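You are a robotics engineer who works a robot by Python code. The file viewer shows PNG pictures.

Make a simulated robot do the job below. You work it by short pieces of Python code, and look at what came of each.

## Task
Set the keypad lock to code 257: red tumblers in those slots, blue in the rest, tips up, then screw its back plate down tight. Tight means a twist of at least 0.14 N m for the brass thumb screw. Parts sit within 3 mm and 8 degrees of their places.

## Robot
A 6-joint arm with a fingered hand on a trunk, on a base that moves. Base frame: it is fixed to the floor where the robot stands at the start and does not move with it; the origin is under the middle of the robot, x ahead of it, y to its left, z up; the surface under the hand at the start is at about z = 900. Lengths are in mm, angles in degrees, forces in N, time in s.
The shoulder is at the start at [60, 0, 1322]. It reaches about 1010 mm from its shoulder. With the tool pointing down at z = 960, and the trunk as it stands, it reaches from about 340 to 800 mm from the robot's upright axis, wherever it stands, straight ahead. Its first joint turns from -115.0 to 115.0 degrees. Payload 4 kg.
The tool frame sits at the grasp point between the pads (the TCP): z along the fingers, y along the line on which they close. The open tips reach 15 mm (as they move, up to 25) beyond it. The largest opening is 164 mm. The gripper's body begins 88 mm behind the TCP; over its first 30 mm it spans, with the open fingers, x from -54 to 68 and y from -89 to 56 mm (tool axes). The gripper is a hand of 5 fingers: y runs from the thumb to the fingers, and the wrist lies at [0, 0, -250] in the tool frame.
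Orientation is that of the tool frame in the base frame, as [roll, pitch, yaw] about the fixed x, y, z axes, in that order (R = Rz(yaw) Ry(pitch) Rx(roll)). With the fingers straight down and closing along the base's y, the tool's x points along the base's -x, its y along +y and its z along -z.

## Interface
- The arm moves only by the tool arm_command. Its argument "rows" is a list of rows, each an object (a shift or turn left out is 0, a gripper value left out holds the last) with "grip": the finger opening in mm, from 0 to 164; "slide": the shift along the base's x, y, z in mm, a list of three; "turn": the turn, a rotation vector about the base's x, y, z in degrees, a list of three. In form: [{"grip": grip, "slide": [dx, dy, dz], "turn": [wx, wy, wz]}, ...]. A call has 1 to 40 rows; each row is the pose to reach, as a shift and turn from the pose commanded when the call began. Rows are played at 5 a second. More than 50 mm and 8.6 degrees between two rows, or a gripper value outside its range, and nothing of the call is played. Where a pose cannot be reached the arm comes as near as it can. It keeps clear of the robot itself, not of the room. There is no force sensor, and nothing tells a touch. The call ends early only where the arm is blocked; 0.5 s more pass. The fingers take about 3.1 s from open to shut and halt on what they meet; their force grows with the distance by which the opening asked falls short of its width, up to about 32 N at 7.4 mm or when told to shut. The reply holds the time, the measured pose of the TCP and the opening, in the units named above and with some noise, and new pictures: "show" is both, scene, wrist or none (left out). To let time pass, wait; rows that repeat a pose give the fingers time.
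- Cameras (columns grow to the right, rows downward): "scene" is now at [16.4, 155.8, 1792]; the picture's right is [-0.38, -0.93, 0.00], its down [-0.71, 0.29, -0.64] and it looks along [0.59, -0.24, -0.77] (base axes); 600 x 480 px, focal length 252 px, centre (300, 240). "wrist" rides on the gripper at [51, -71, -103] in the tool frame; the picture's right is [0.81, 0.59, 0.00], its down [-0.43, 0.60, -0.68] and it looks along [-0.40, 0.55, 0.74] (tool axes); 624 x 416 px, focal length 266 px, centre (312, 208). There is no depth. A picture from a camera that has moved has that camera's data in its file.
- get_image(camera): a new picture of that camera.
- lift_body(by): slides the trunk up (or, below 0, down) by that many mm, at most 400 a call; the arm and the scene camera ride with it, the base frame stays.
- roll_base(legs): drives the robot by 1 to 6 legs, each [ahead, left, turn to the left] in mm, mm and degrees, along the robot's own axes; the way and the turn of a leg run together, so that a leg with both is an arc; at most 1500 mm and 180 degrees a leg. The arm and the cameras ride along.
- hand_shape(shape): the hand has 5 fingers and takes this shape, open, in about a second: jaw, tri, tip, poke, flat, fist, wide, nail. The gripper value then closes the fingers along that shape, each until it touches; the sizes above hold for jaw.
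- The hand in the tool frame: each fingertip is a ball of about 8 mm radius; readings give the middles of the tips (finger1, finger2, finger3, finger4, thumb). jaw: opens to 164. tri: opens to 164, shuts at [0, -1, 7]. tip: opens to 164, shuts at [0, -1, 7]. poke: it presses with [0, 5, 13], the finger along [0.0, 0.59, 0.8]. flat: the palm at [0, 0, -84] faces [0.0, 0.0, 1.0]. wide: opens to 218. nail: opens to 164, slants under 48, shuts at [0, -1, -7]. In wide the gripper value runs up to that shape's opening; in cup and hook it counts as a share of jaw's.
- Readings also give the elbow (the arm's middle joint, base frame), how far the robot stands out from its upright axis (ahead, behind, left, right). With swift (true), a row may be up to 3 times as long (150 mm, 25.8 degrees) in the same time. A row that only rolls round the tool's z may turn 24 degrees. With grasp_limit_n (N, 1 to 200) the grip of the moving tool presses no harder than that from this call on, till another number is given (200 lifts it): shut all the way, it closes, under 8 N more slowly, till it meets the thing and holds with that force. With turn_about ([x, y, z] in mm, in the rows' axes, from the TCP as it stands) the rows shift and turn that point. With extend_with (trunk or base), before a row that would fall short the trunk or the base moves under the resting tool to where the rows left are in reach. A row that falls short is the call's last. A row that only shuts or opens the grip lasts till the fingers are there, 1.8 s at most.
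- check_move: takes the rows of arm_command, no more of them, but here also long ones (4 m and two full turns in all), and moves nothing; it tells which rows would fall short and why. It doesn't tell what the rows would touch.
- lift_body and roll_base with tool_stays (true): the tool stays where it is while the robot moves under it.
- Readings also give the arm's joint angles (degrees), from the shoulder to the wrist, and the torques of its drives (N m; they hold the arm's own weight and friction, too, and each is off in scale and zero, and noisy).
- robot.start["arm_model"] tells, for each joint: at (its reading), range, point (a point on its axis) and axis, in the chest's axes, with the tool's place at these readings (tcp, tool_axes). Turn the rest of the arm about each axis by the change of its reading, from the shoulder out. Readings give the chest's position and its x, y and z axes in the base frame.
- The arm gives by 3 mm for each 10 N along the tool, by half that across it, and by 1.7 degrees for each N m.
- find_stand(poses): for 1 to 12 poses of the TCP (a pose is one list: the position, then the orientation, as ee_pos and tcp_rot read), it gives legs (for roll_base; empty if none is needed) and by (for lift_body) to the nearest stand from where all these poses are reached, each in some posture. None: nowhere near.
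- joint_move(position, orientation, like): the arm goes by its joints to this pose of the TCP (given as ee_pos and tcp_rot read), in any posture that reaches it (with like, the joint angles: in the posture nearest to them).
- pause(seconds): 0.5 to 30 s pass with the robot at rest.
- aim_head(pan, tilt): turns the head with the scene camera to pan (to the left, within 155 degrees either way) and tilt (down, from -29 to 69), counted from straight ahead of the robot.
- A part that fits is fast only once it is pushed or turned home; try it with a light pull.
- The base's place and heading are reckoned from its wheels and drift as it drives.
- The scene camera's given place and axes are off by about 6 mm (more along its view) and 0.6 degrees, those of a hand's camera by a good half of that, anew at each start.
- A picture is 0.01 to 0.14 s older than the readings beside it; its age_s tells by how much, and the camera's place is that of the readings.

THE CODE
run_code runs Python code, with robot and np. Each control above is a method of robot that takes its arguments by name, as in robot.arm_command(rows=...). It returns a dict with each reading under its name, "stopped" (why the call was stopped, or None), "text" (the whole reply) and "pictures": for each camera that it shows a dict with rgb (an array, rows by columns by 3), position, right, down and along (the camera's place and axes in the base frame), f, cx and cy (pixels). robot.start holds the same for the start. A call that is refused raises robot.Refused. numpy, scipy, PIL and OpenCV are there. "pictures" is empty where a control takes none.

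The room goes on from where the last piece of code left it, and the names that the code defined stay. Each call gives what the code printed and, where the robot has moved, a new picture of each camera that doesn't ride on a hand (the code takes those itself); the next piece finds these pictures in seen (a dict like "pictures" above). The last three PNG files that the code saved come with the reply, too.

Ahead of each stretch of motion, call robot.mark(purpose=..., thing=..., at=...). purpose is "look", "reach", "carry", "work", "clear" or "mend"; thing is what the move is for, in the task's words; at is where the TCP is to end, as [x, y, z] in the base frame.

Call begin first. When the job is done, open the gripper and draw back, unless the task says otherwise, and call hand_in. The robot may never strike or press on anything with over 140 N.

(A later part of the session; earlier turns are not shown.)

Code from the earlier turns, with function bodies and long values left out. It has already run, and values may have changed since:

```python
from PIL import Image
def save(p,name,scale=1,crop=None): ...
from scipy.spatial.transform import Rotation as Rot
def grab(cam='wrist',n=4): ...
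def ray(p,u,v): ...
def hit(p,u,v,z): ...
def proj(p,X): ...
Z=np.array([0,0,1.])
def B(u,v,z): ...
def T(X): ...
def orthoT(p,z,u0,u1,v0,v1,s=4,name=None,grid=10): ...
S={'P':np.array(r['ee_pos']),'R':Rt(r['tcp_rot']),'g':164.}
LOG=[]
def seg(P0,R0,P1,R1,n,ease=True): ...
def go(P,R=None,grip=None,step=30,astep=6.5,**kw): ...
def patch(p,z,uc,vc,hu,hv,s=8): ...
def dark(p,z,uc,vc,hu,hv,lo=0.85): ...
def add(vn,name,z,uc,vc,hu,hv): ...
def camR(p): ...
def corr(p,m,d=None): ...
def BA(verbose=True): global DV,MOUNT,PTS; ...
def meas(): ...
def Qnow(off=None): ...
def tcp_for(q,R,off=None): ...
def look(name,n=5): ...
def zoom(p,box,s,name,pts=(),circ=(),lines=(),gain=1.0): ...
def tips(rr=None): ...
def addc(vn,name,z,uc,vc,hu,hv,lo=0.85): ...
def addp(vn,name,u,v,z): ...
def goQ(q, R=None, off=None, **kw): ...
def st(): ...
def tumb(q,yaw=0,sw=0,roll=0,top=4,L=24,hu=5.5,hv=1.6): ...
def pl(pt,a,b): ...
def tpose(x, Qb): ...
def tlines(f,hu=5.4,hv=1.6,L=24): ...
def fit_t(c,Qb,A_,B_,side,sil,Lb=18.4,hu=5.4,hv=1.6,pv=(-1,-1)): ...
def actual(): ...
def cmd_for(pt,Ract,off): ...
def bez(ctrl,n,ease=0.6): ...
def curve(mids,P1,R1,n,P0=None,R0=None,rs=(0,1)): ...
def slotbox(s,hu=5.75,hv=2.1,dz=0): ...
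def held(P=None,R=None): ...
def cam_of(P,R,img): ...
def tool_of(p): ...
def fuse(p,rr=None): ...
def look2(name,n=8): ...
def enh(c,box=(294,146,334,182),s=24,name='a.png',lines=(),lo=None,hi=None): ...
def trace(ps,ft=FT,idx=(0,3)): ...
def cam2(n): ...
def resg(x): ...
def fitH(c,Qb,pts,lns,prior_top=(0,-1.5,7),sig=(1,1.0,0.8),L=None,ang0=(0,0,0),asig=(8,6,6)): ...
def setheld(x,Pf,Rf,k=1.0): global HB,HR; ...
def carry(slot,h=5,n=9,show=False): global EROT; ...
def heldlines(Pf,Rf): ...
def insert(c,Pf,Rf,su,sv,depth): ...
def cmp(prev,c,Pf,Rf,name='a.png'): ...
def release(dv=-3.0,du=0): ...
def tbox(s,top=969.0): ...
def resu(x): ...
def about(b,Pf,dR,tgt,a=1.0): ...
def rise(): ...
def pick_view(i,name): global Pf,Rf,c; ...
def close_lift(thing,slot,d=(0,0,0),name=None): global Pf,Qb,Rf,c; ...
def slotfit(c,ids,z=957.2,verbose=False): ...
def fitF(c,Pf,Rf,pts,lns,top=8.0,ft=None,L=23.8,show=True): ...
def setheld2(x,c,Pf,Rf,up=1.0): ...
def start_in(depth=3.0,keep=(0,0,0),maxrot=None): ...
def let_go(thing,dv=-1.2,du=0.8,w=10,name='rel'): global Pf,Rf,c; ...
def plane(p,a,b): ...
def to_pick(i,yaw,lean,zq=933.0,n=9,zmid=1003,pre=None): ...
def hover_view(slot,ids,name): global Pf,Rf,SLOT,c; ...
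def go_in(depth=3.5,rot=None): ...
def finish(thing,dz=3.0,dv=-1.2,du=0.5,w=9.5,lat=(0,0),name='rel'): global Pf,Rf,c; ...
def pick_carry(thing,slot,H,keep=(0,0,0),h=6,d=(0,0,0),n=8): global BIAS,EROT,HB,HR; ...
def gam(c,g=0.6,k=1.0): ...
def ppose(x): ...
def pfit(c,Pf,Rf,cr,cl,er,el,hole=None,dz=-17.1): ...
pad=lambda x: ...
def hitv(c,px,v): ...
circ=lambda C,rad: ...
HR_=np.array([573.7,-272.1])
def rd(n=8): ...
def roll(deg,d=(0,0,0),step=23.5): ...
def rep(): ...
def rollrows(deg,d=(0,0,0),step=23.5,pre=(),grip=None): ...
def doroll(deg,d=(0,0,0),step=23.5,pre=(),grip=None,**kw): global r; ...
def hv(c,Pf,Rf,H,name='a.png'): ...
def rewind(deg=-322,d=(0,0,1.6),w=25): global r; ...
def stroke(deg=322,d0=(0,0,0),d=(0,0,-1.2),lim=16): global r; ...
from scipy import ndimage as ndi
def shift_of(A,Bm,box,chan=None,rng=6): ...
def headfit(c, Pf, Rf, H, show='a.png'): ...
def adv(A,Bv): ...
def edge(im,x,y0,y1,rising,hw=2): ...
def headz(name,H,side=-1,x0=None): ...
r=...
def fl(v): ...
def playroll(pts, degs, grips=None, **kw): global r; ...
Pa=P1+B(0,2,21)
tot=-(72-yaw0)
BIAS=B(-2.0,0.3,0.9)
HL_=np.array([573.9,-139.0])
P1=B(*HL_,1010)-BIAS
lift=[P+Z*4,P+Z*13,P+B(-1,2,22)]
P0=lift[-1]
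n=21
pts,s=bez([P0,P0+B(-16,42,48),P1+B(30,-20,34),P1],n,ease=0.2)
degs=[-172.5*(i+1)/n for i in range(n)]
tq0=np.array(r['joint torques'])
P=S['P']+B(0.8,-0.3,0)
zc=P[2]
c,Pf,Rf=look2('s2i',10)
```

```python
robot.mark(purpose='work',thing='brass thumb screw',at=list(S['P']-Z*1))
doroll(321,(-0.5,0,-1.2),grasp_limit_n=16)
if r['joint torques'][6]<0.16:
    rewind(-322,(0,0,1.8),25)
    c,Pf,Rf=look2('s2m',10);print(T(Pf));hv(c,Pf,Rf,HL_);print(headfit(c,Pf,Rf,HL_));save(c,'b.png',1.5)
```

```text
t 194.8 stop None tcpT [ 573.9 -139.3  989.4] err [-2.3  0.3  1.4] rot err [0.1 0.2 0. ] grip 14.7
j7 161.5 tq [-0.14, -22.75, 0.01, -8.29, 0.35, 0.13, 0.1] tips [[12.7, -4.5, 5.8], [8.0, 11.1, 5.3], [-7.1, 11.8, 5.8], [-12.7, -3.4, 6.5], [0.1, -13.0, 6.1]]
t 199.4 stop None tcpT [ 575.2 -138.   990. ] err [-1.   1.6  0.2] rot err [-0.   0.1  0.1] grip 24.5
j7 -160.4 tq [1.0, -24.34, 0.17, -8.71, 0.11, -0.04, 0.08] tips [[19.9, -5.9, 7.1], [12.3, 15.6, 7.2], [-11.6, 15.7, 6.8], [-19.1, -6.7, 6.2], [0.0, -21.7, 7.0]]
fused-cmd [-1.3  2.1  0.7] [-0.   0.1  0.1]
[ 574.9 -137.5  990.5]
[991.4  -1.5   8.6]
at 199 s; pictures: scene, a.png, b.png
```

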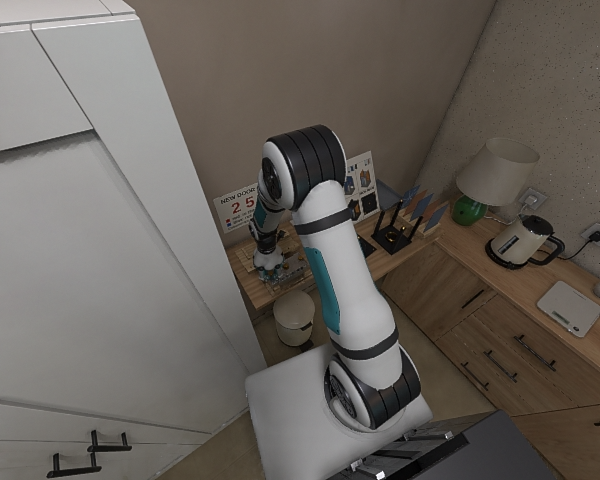

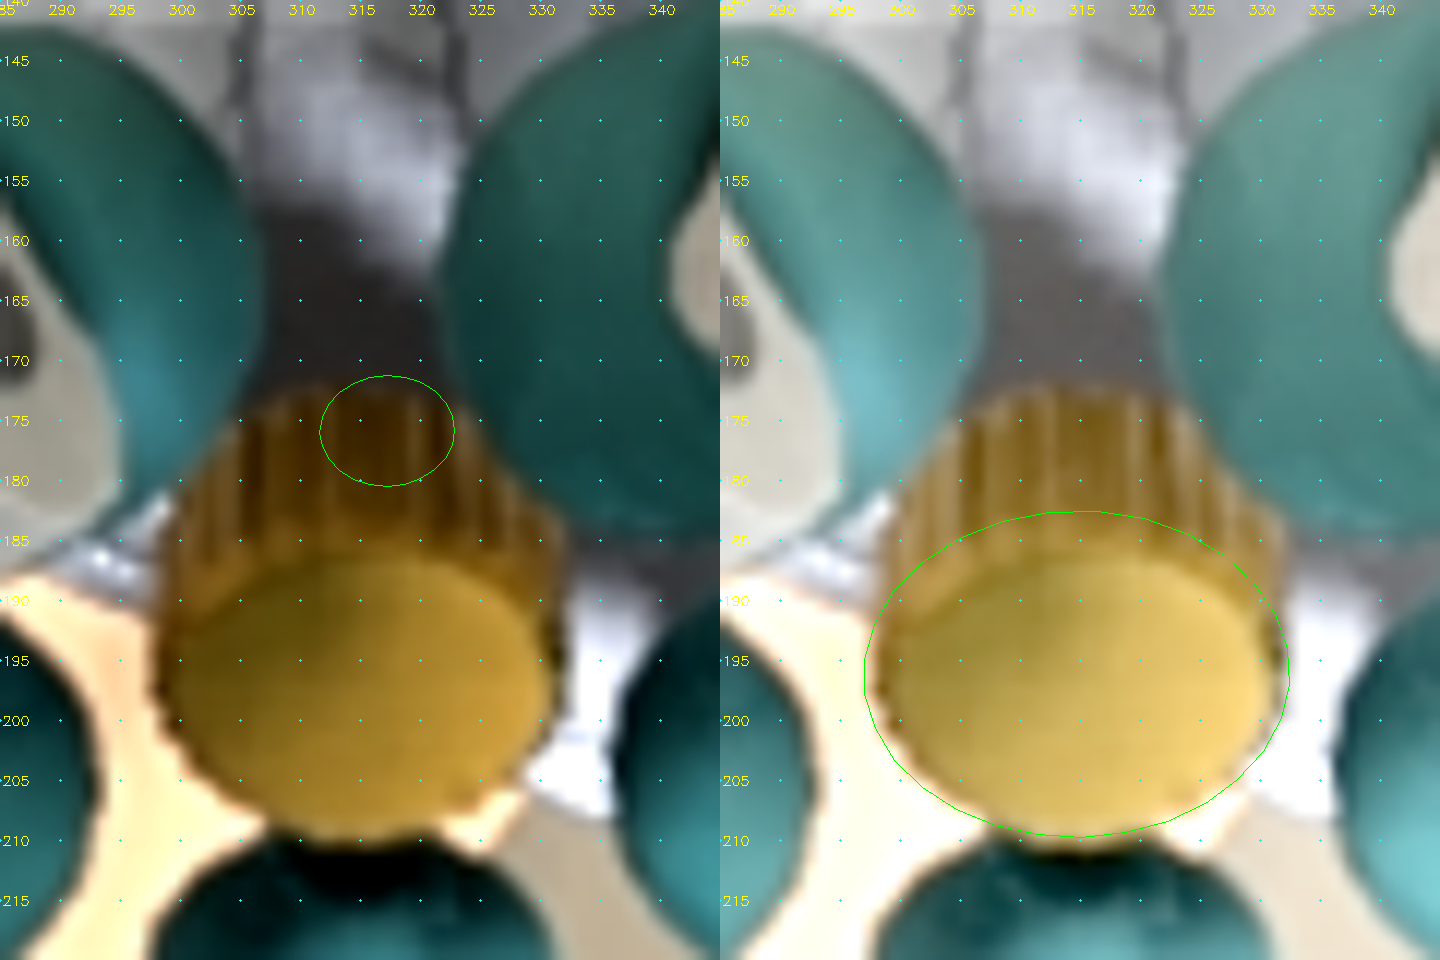

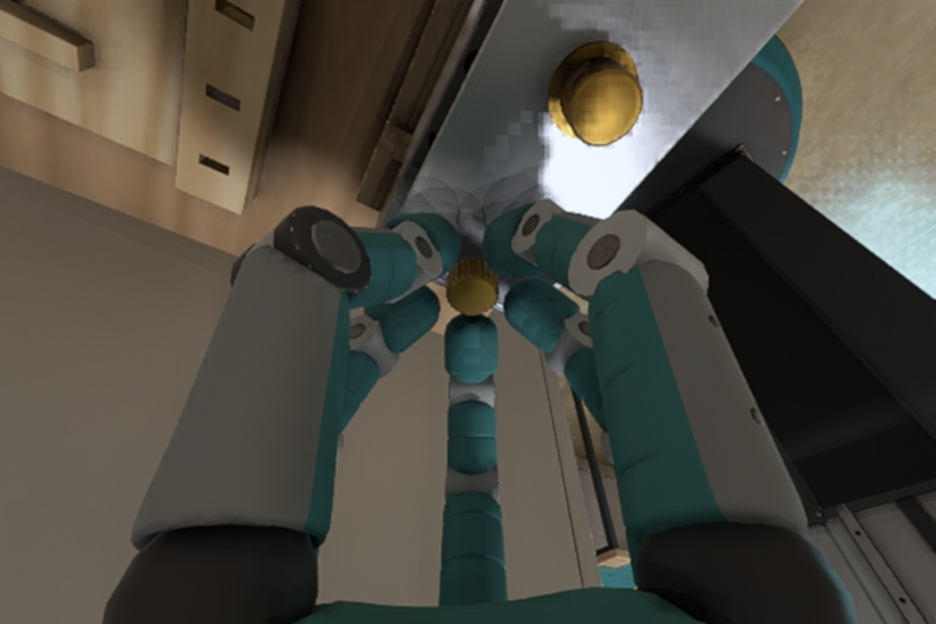

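```python
def tight(): return r['joint torques'][6]>0.17
for k,(dz,up) in enumerate([(-1.0,0.8),(-0.8,0.6)]):
    stroke(322,(0,0,0),(0,0,dz))
    if tight(): break
    rewind(-322,(0,0,up),25)
    c,Pf,Rf=look2('s2'+'no'[k],10);print(T(Pf),headfit(c,Pf,Rf,HL_))
def adv2(A,Bv):
    a,b=cam2(A)[0]['rgb'],cam2(Bv)[0]['rgb']
    o={nm:shift_of(a,b,box) for nm,box in [('knob',(360,22,432,102)),('rack',(118,120,180,146)),('stand',(236,85,280,140)),('head',(303,168,326,200))]};print(A,Bv,o)
adv2('s2m','s2n');adv2('s2n','s2o')
ims=[enh(gam(cam2(k)[0],0.7),(285,158,345,222),9,None,lo=15,hi=200) for k in ['s2m','s2n','s2o']];Image.fromarray(np.hstack(ims)).save('a.png')
```

```text
t 203.5 stop None tcpT [ 574.  -138.4  989.3] err [-2.2  1.2  0.5] rot err [-0.   0.  -0.3] grip 14.9
j7 161.9 tq [0.76, -26.84, 0.05, -11.98, -0.03, -0.64, 0.03] tips [[14.1, -4.0, 6.1], [8.4, 10.4, 6.5], [-8.8, 11.0, 6.1], [-13.2, -3.5, 6.6], [0.0, -14.3, 6.0]]
t 208.0 stop None tcpT [ 573.6 -139.2  989.8] err [-2.6  0.4  0.2] rot err [0.  0.3 0.1] grip 24.7
j7 -160.6 tq [0.51, -24.68, 0.05, -8.7, -0.12, -0.03, 0.06] tips [[19.8, -5.3, 5.6], [11.7, 15.9, 7.4], [-11.7, 16.4, 5.9], [-18.5, -6.0, 6.8], [0.2, -20.4, 6.9]]
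fused-cmd [-2.3  1.3  0.1] [0.  0.3 0.1]
[ 573.9 -138.3  989.7] [988.8  -0.1   8.6]
t 212.1 stop None tcpT [ 574.1 -138.8  988.8] err [-2.1  0.8  0. ] rot err [-0.1  0.1 -0.1] grip 14.6
j7 161.7 tq [0.66, -26.72, 0.08, -12.54, 0.02, -0.54, 0.06] tips [[12.5, -4.3, 6.0], [8.0, 12.2, 5.7], [-8.2, 11.3, 5.5], [-12.9, -3.9, 6.1], [0.1, -14.5, 5.7]]
t 217.1 stop None tcpT [ 573.6 -138.   988.5] err [-2.6  1.6 -0.9] rot err [ 0.1  0.1 -0.2] grip 24.7
j7 -160.3 tq [0.76, -24.08, 0.27, -9.32, 0.07, 0.0, 0.01] tips [[19.1, -6.2, 7.2], [11.9, 16.2, 6.5], [-11.6, 16.6, 5.9], [-19.3, -6.1, 5.8], [-0.1, -19.7, 6.8]]
fused-cmd [-1.7  1.3 -1.1] [ 0.1  0.2 -0.2]
[ 574.5 -138.3  988.3] [988.8  -1.1   8.6]
s2m s2n {'knob': array([ 0.5, -2.3]), 'rack': array([-0.7, -1.3]), 'stand': array([-0.4, -1.3]), 'head': array([ 1.1, -1.2])}
s2n s2o {'knob': array([-0.8,  4.1]), 'rack': array([-0.1,  3.2]), 'stand': array([-0.4,  2.9]), 'head': array([0.7, 1.4])}
at 217 s; pictures: scene, a.png
```

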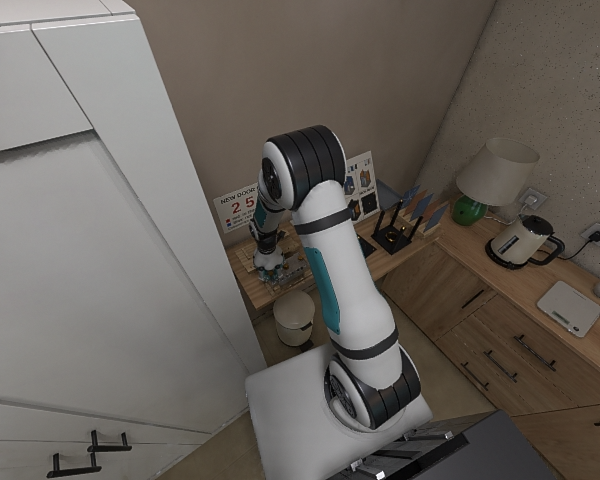

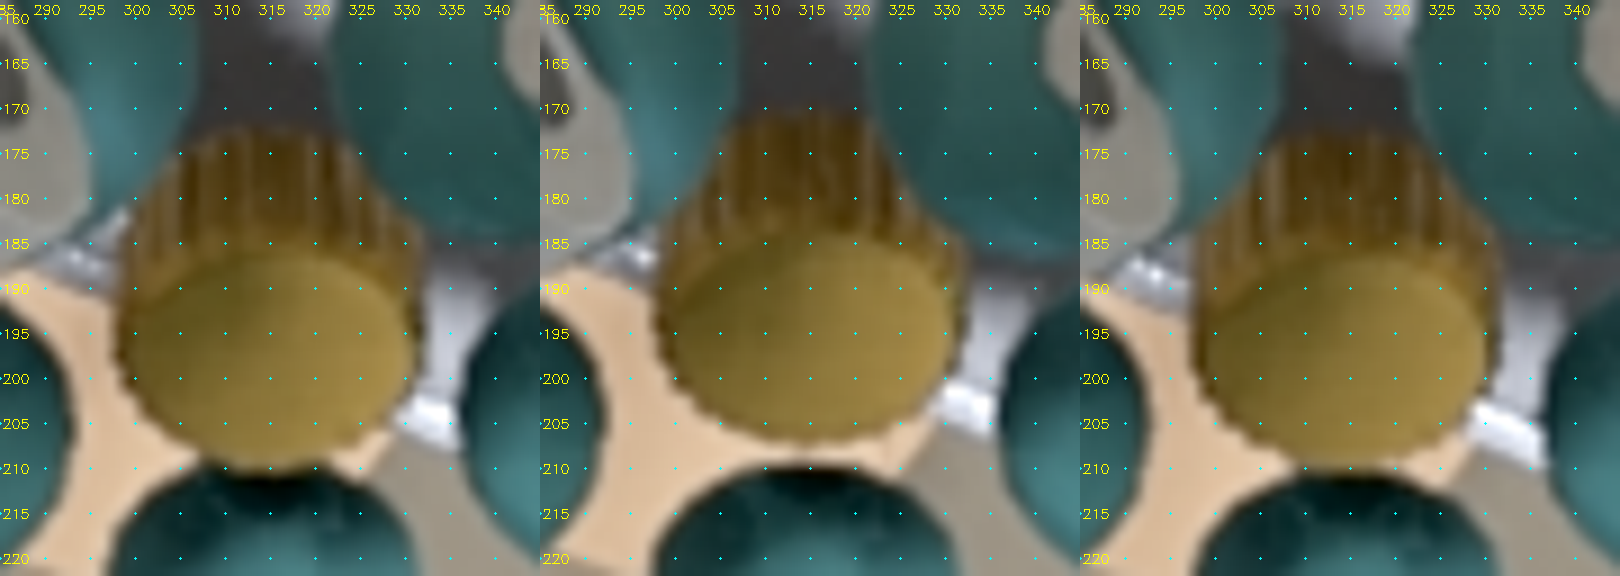

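```python
def headz2(name):
    c,Pf,Rf=cam2(name);im=c['rgb'];Y=im[...,0]-im[...,2];L=im.mean(2)
    xs=np.arange(290,340,0.05);row=ndi.map_coordinates(im[...,1]-im[...,2],[np.full_like(xs,196.0),xs-.5],order=3)
    yl=edge(Y,293,184,197,True,1);yr=edge(L,333,203,213,False,1)
    fit=headfit(c,Pf,Rf,HL_);d=T(Pf-c['position'])[:2];d/=np.linalg.norm(d);lat=np.array([-d[1],d[0]]);cx=proj(c,B(*(HL_+fit[1]*lat),fit[0]))[0]
    yb=edge(Y,cx,164,177,True,3)
    a=T(hit(c,293,yl,973.7));b=T(hit(c,333,yr,973.7));o=T(c['position']);dd=T(ray(c,cx,yb))
    vv=(a[1]+b[1])/2-14.2-8.9*d[1];t=(vv-o[1])/dd[1]
    print(name,'cx %.1f yl %.2f yr %.2f yb %.2f'%(cx,yl,yr,yb),a.round(1),b.round(1),'z bottom %.2f'%(o[2]+t*dd[2]))
for k in ['s2m','s2n','s2o']: headz2(k)
print([q['chest position'] for q in LOG[-6:]])
```

```text
s2m cx 314.9 yl 190.00 yr 207.05 yb 172.55 [ 581.1 -123.6  973.7] [ 553.8 -123.6  973.7] z bottom 982.28
s2n cx 315.0 yl 188.75 yr 205.75 yb 170.55 [ 580.7 -125.8  973.7] [ 553.7 -125.9  973.7] z bottom 981.99
s2o cx 314.3 yl 192.05 yr 208.60 yb 172.80 [ 580.8 -124.7  973.7] [ 554.  -124.8  973.7] z bottom 981.08
[[65.0, -74.0, 1321.3], [65.1, -73.8, 1321.3], [65.0, -73.6, 1321.2], [65.1, -73.8, 1321.3], [64.9, -73.7, 1321.2], [65.1, -73.7, 1321.3]]
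at 217 s; pictures: none, as the robot has not moved
```

```python
for k,(dz,up) in enumerate([(-0.4,0.5),(-0.4,0.4),(-0.3,None)]):
    stroke(322,(0,0,0),(-0.1,0,dz))
    if tight() or up is None: break
    rewind(-322,(0,0,up),25)
    nm='s2'+'pq'[k];c,Pf,Rf=look2(nm,10);print(T(Pf));headz2(nm)
```

```text
t 221.3 stop None tcpT [ 573.3 -138.8  986.3] err [-2.8  0.8 -2.7] rot err [-0.  -0.1 -0.1] grip 13.1
j7 161.4 tq [1.31, -28.23, 0.22, -10.61, -0.48, 0.03, 0.06] tips [[12.6, -4.0, 6.5], [7.6, 12.5, 6.1], [-8.2, 12.1, 7.5], [-13.0, -4.2, 6.3], [-0.1, -13.1, 6.3]]
t 225.8 stop None tcpT [ 574.1 -141.7  990.6] err [-2.  -2.1  1.1] rot err [-0.1  0.1  0.5] grip 25.0
j7 -160.6 tq [1.05, -24.07, -0.07, -9.04, 0.12, 0.1, 0.09] tips [[19.6, -5.9, 6.1], [12.1, 16.1, 6.0], [-12.6, 17.0, 6.7], [-18.8, -6.0, 7.3], [-0.3, -20.4, 7.9]]
fused-cmd [-1.7 -0.7  0.5] [-0.1  0.1  0.5]
[ 574.4 -140.3  990. ]
s2p cx 314.2 yl 191.65 yr 208.70 yb 171.80 [ 580.2 -125.8  973.7] [ 552.8 -125.9  973.7] z bottom 980.25
t 229.7 stop None tcpT [ 575.1 -137.6  989.4] err [-0.9  2.   0.3] rot err [ 0.3  0.2 -0.3] grip 12.4
j7 161.3 tq [1.9, -25.96, 0.05, -10.72, -0.57, -0.06, 0.02] tips [[13.3, -3.8, 6.6], [9.2, 11.6, 6.2], [-9.3, 11.3, 6.5], [-12.0, -3.6, 5.9], [-0.4, -13.3, 5.8]]
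t 234.3 stop None tcpT [ 575.2 -138.7  989.5] err [-0.8  0.9  0. ] rot err [-0.   0.3  0.1] grip 26.5
j7 -160.4 tq [0.73, -23.71, 0.14, -9.43, -0.03, 0.18, 0.06] tips [[18.9, -6.3, 6.1], [12.4, 15.9, 6.4], [-12.2, 15.3, 6.3], [-18.5, -7.4, 6.2], [0.3, -20.9, 5.5]]
fused-cmd [-0.7  1.4  0.8] [-0.1  0.3  0.1]
[ 575.3 -138.2  990.3]
s2q cx 315.6 yl 190.05 yr 207.10 yb 169.85 [ 581.5 -124.5  973.7] [ 554.2 -124.4  973.7] z bottom 979.51
t 238.4 stop None tcpT [ 574.1 -138.9  988.4] err [-1.8  0.7 -0.8] rot err [0.  0.2 0.2] grip 13.8
j7 161.4 tq [1.79, -27.59, 0.2, -11.03, -0.47, -0.41, 0.32] tips [[12.0, -6.8, 5.6], [10.2, 10.4, 6.0], [-5.5, 13.2, 5.5], [-13.0, -3.3, 5.6], [0.1, -12.8, 5.9]]
at 238 s; pictures: scene
```

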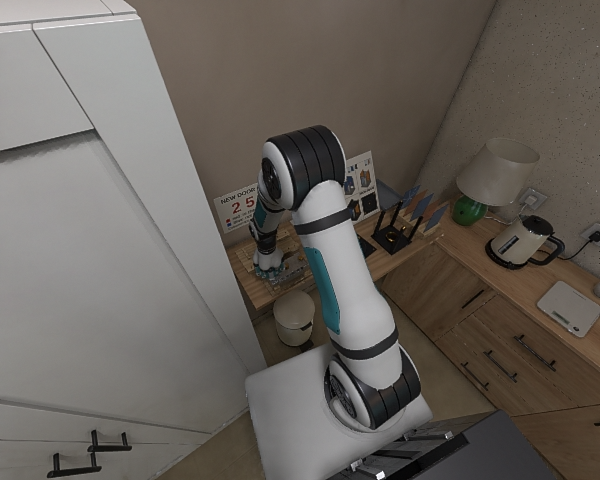

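```python
for i in range(2):
    r=robot.pause(seconds=0.5);print(r['t'],r['joint torques'],r['joint angles'][6],r['ee_pos'])
```

```text
238.9 [1.89, -27.19, 0.16, -11.19, -0.34, -0.29, 0.3] 161.4 [590.5, -13.6, 988.4]
239.4 [1.71, -26.75, 0.14, -10.85, -0.18, -0.15, 0.27] 161.3 [590.7, -13.9, 988.5]
at 239 s; pictures: scene
```

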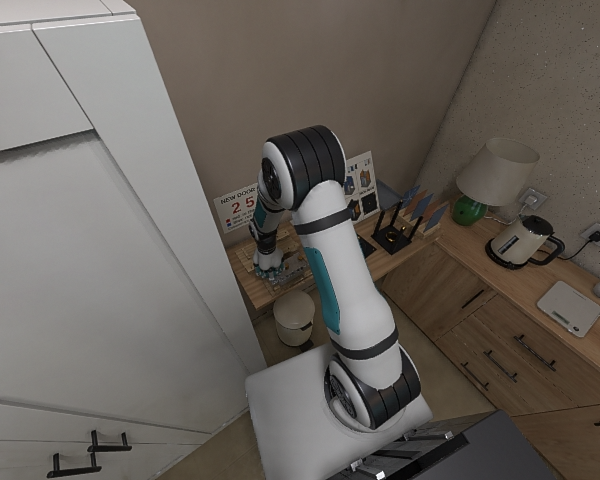

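```python
P=S['P'].copy()
P1=B(565,-200,1085);P0=P+Z*24;n=7
pts,s=bez([P0,P0+Z*35,P1+B(0,18,-8),P1],n,ease=0.15)
robot.mark(purpose='clear',thing='brass thumb screw',at=list(P1))
playroll([P,P+Z*2,P+Z*10,P0]+list(pts),[0,0,0,-4]+[-4-8.3*(i+1) for i in range(n)],[27]*4+list(np.linspace(45,130,n)))
r=robot.pause(seconds=0.5)
c,Pf,Rf=look2('end',10);save(c,'b.png',2)
orthoT(gam(c,0.8),973.7,525,625,-300,-110,8,'a.png',10)
sc=grab('scene',6);zoom(sc,(215,140,455,320),6,'c.png')
```

```text
t 242.9 stop None tcpT [ 564.7 -200.1 1084.8] err [-0.3 -0.1 -0.2] rot err [-0.2  0.2 -0.2] grip 71.2
j7 92.4 tq [0.27, -21.24, 0.14, -11.47, -0.09, 0.17, 0.06] tips [[41.8, -13.6, 6.5], [26.9, 35.8, 7.0], [-25.6, 35.2, 6.9], [-41.9, -14.6, 7.5], [-0.4, -45.2, 6.4]]
fused-cmd [-1.5  0.6  0.5] [-0.3  0.3 -0.4]
at 244 s; pictures: scene, b.png, a.png, c.png
```

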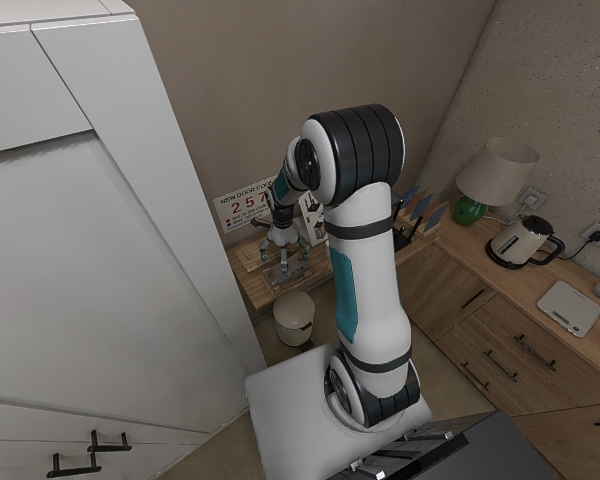

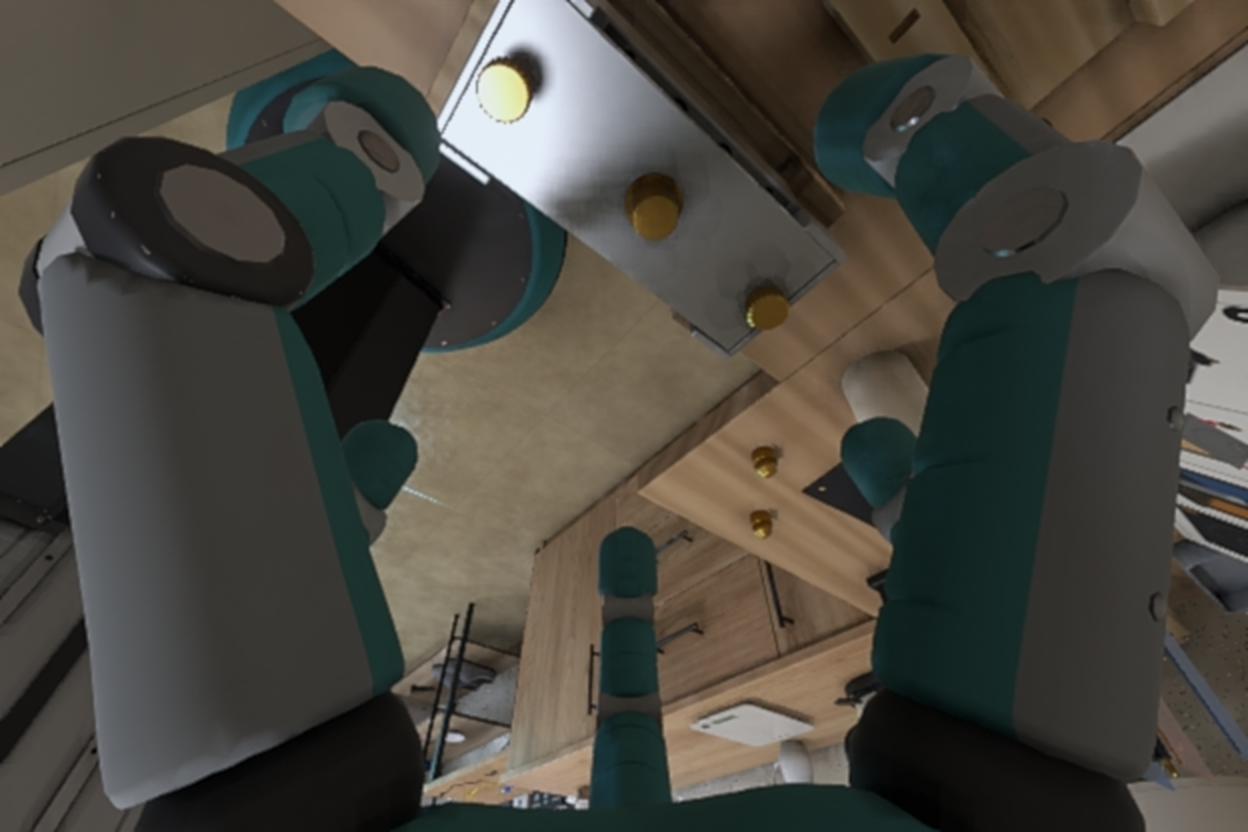

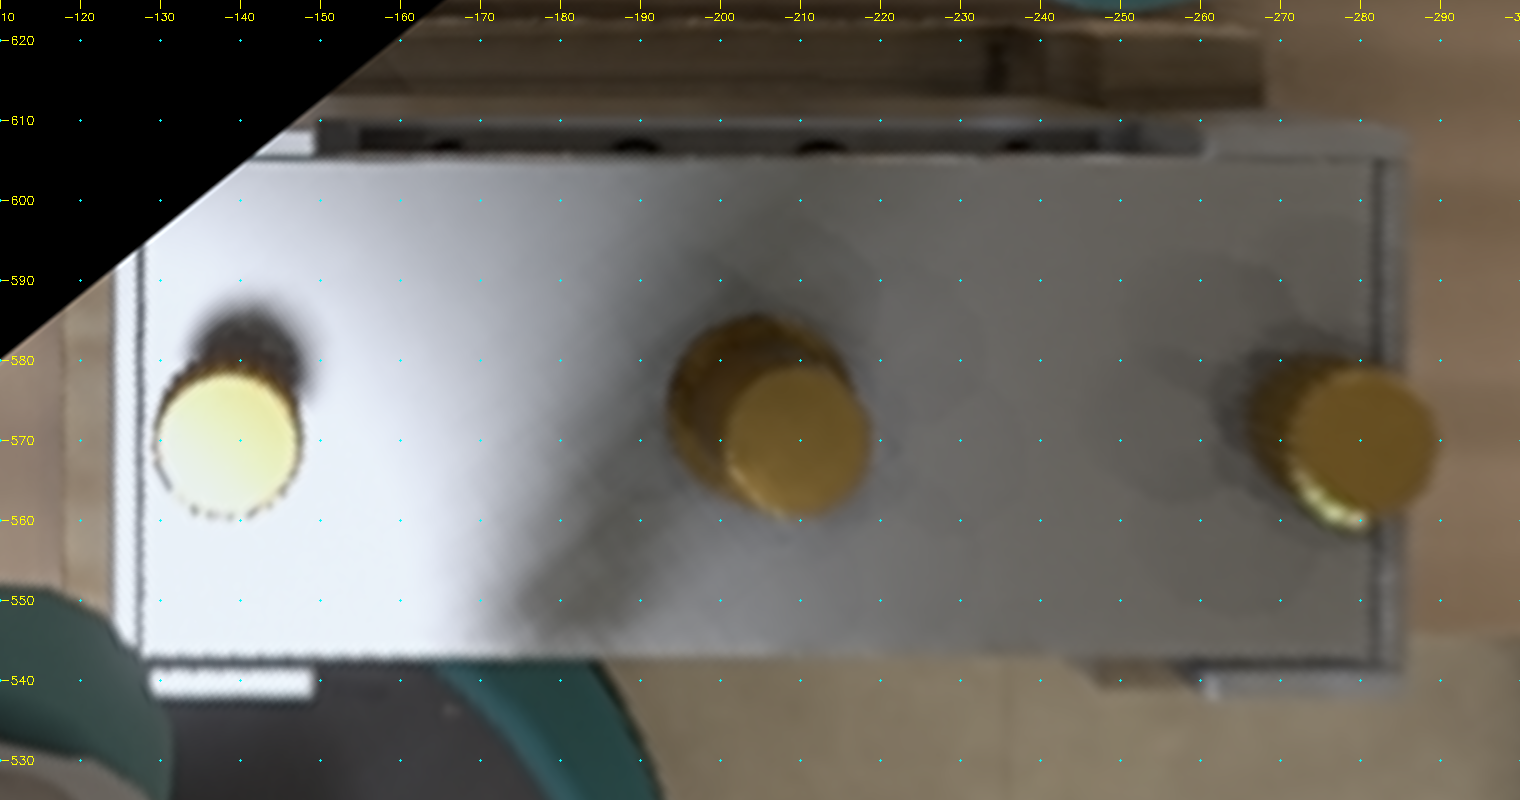

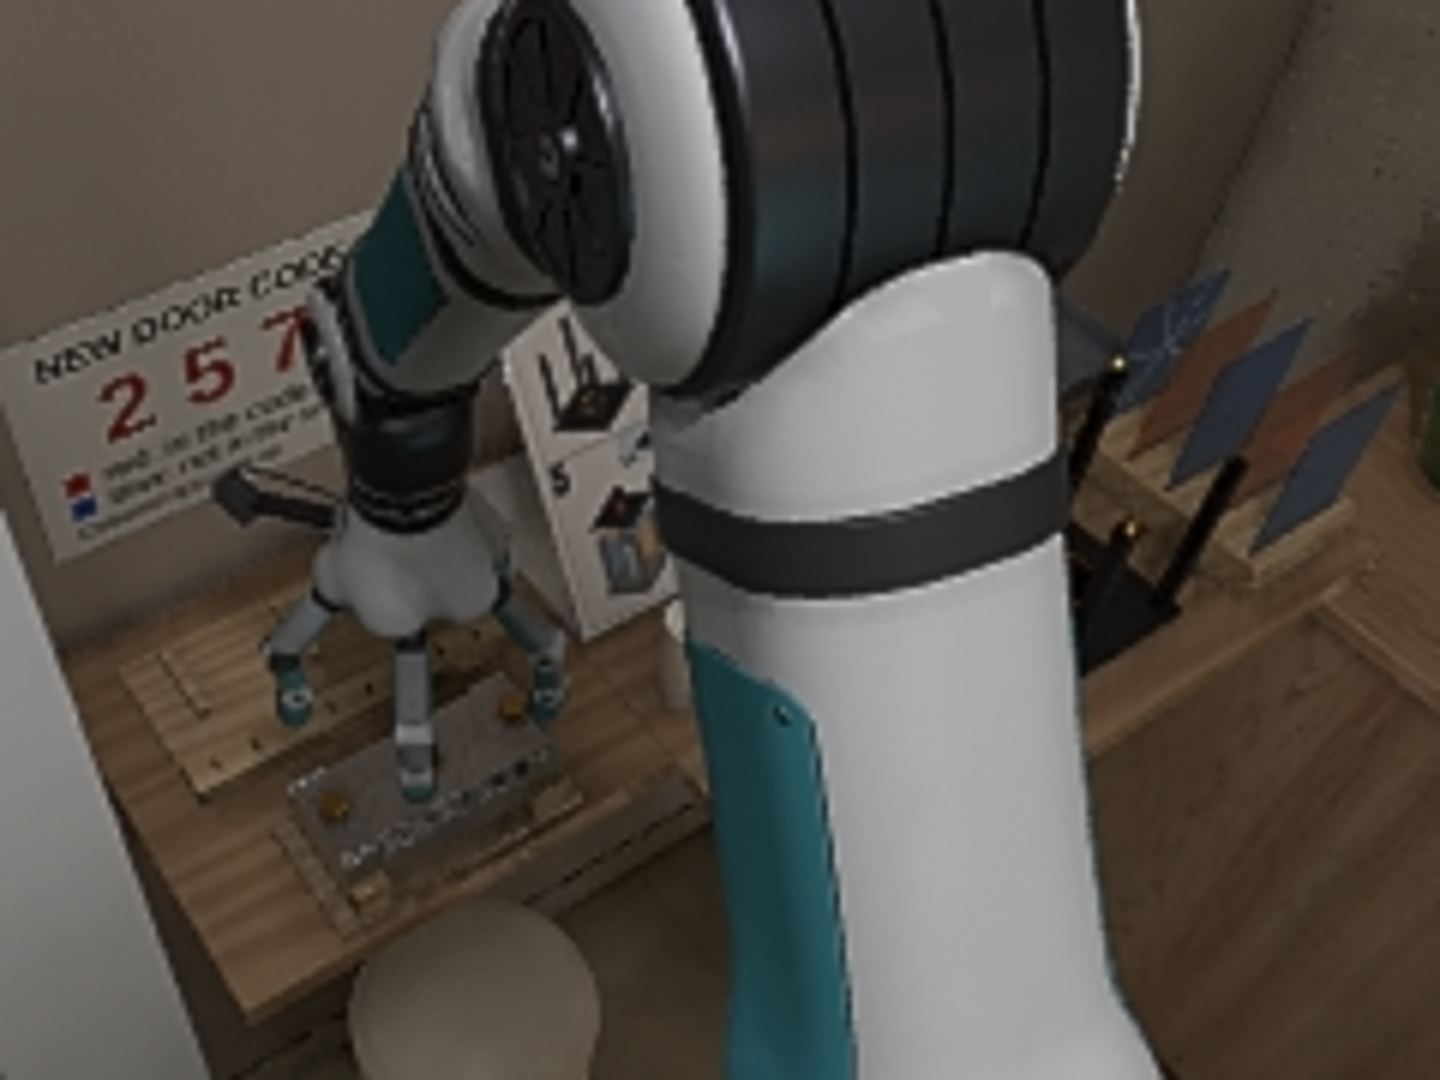

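Request:
hand_in()

```text
Handed in.
```

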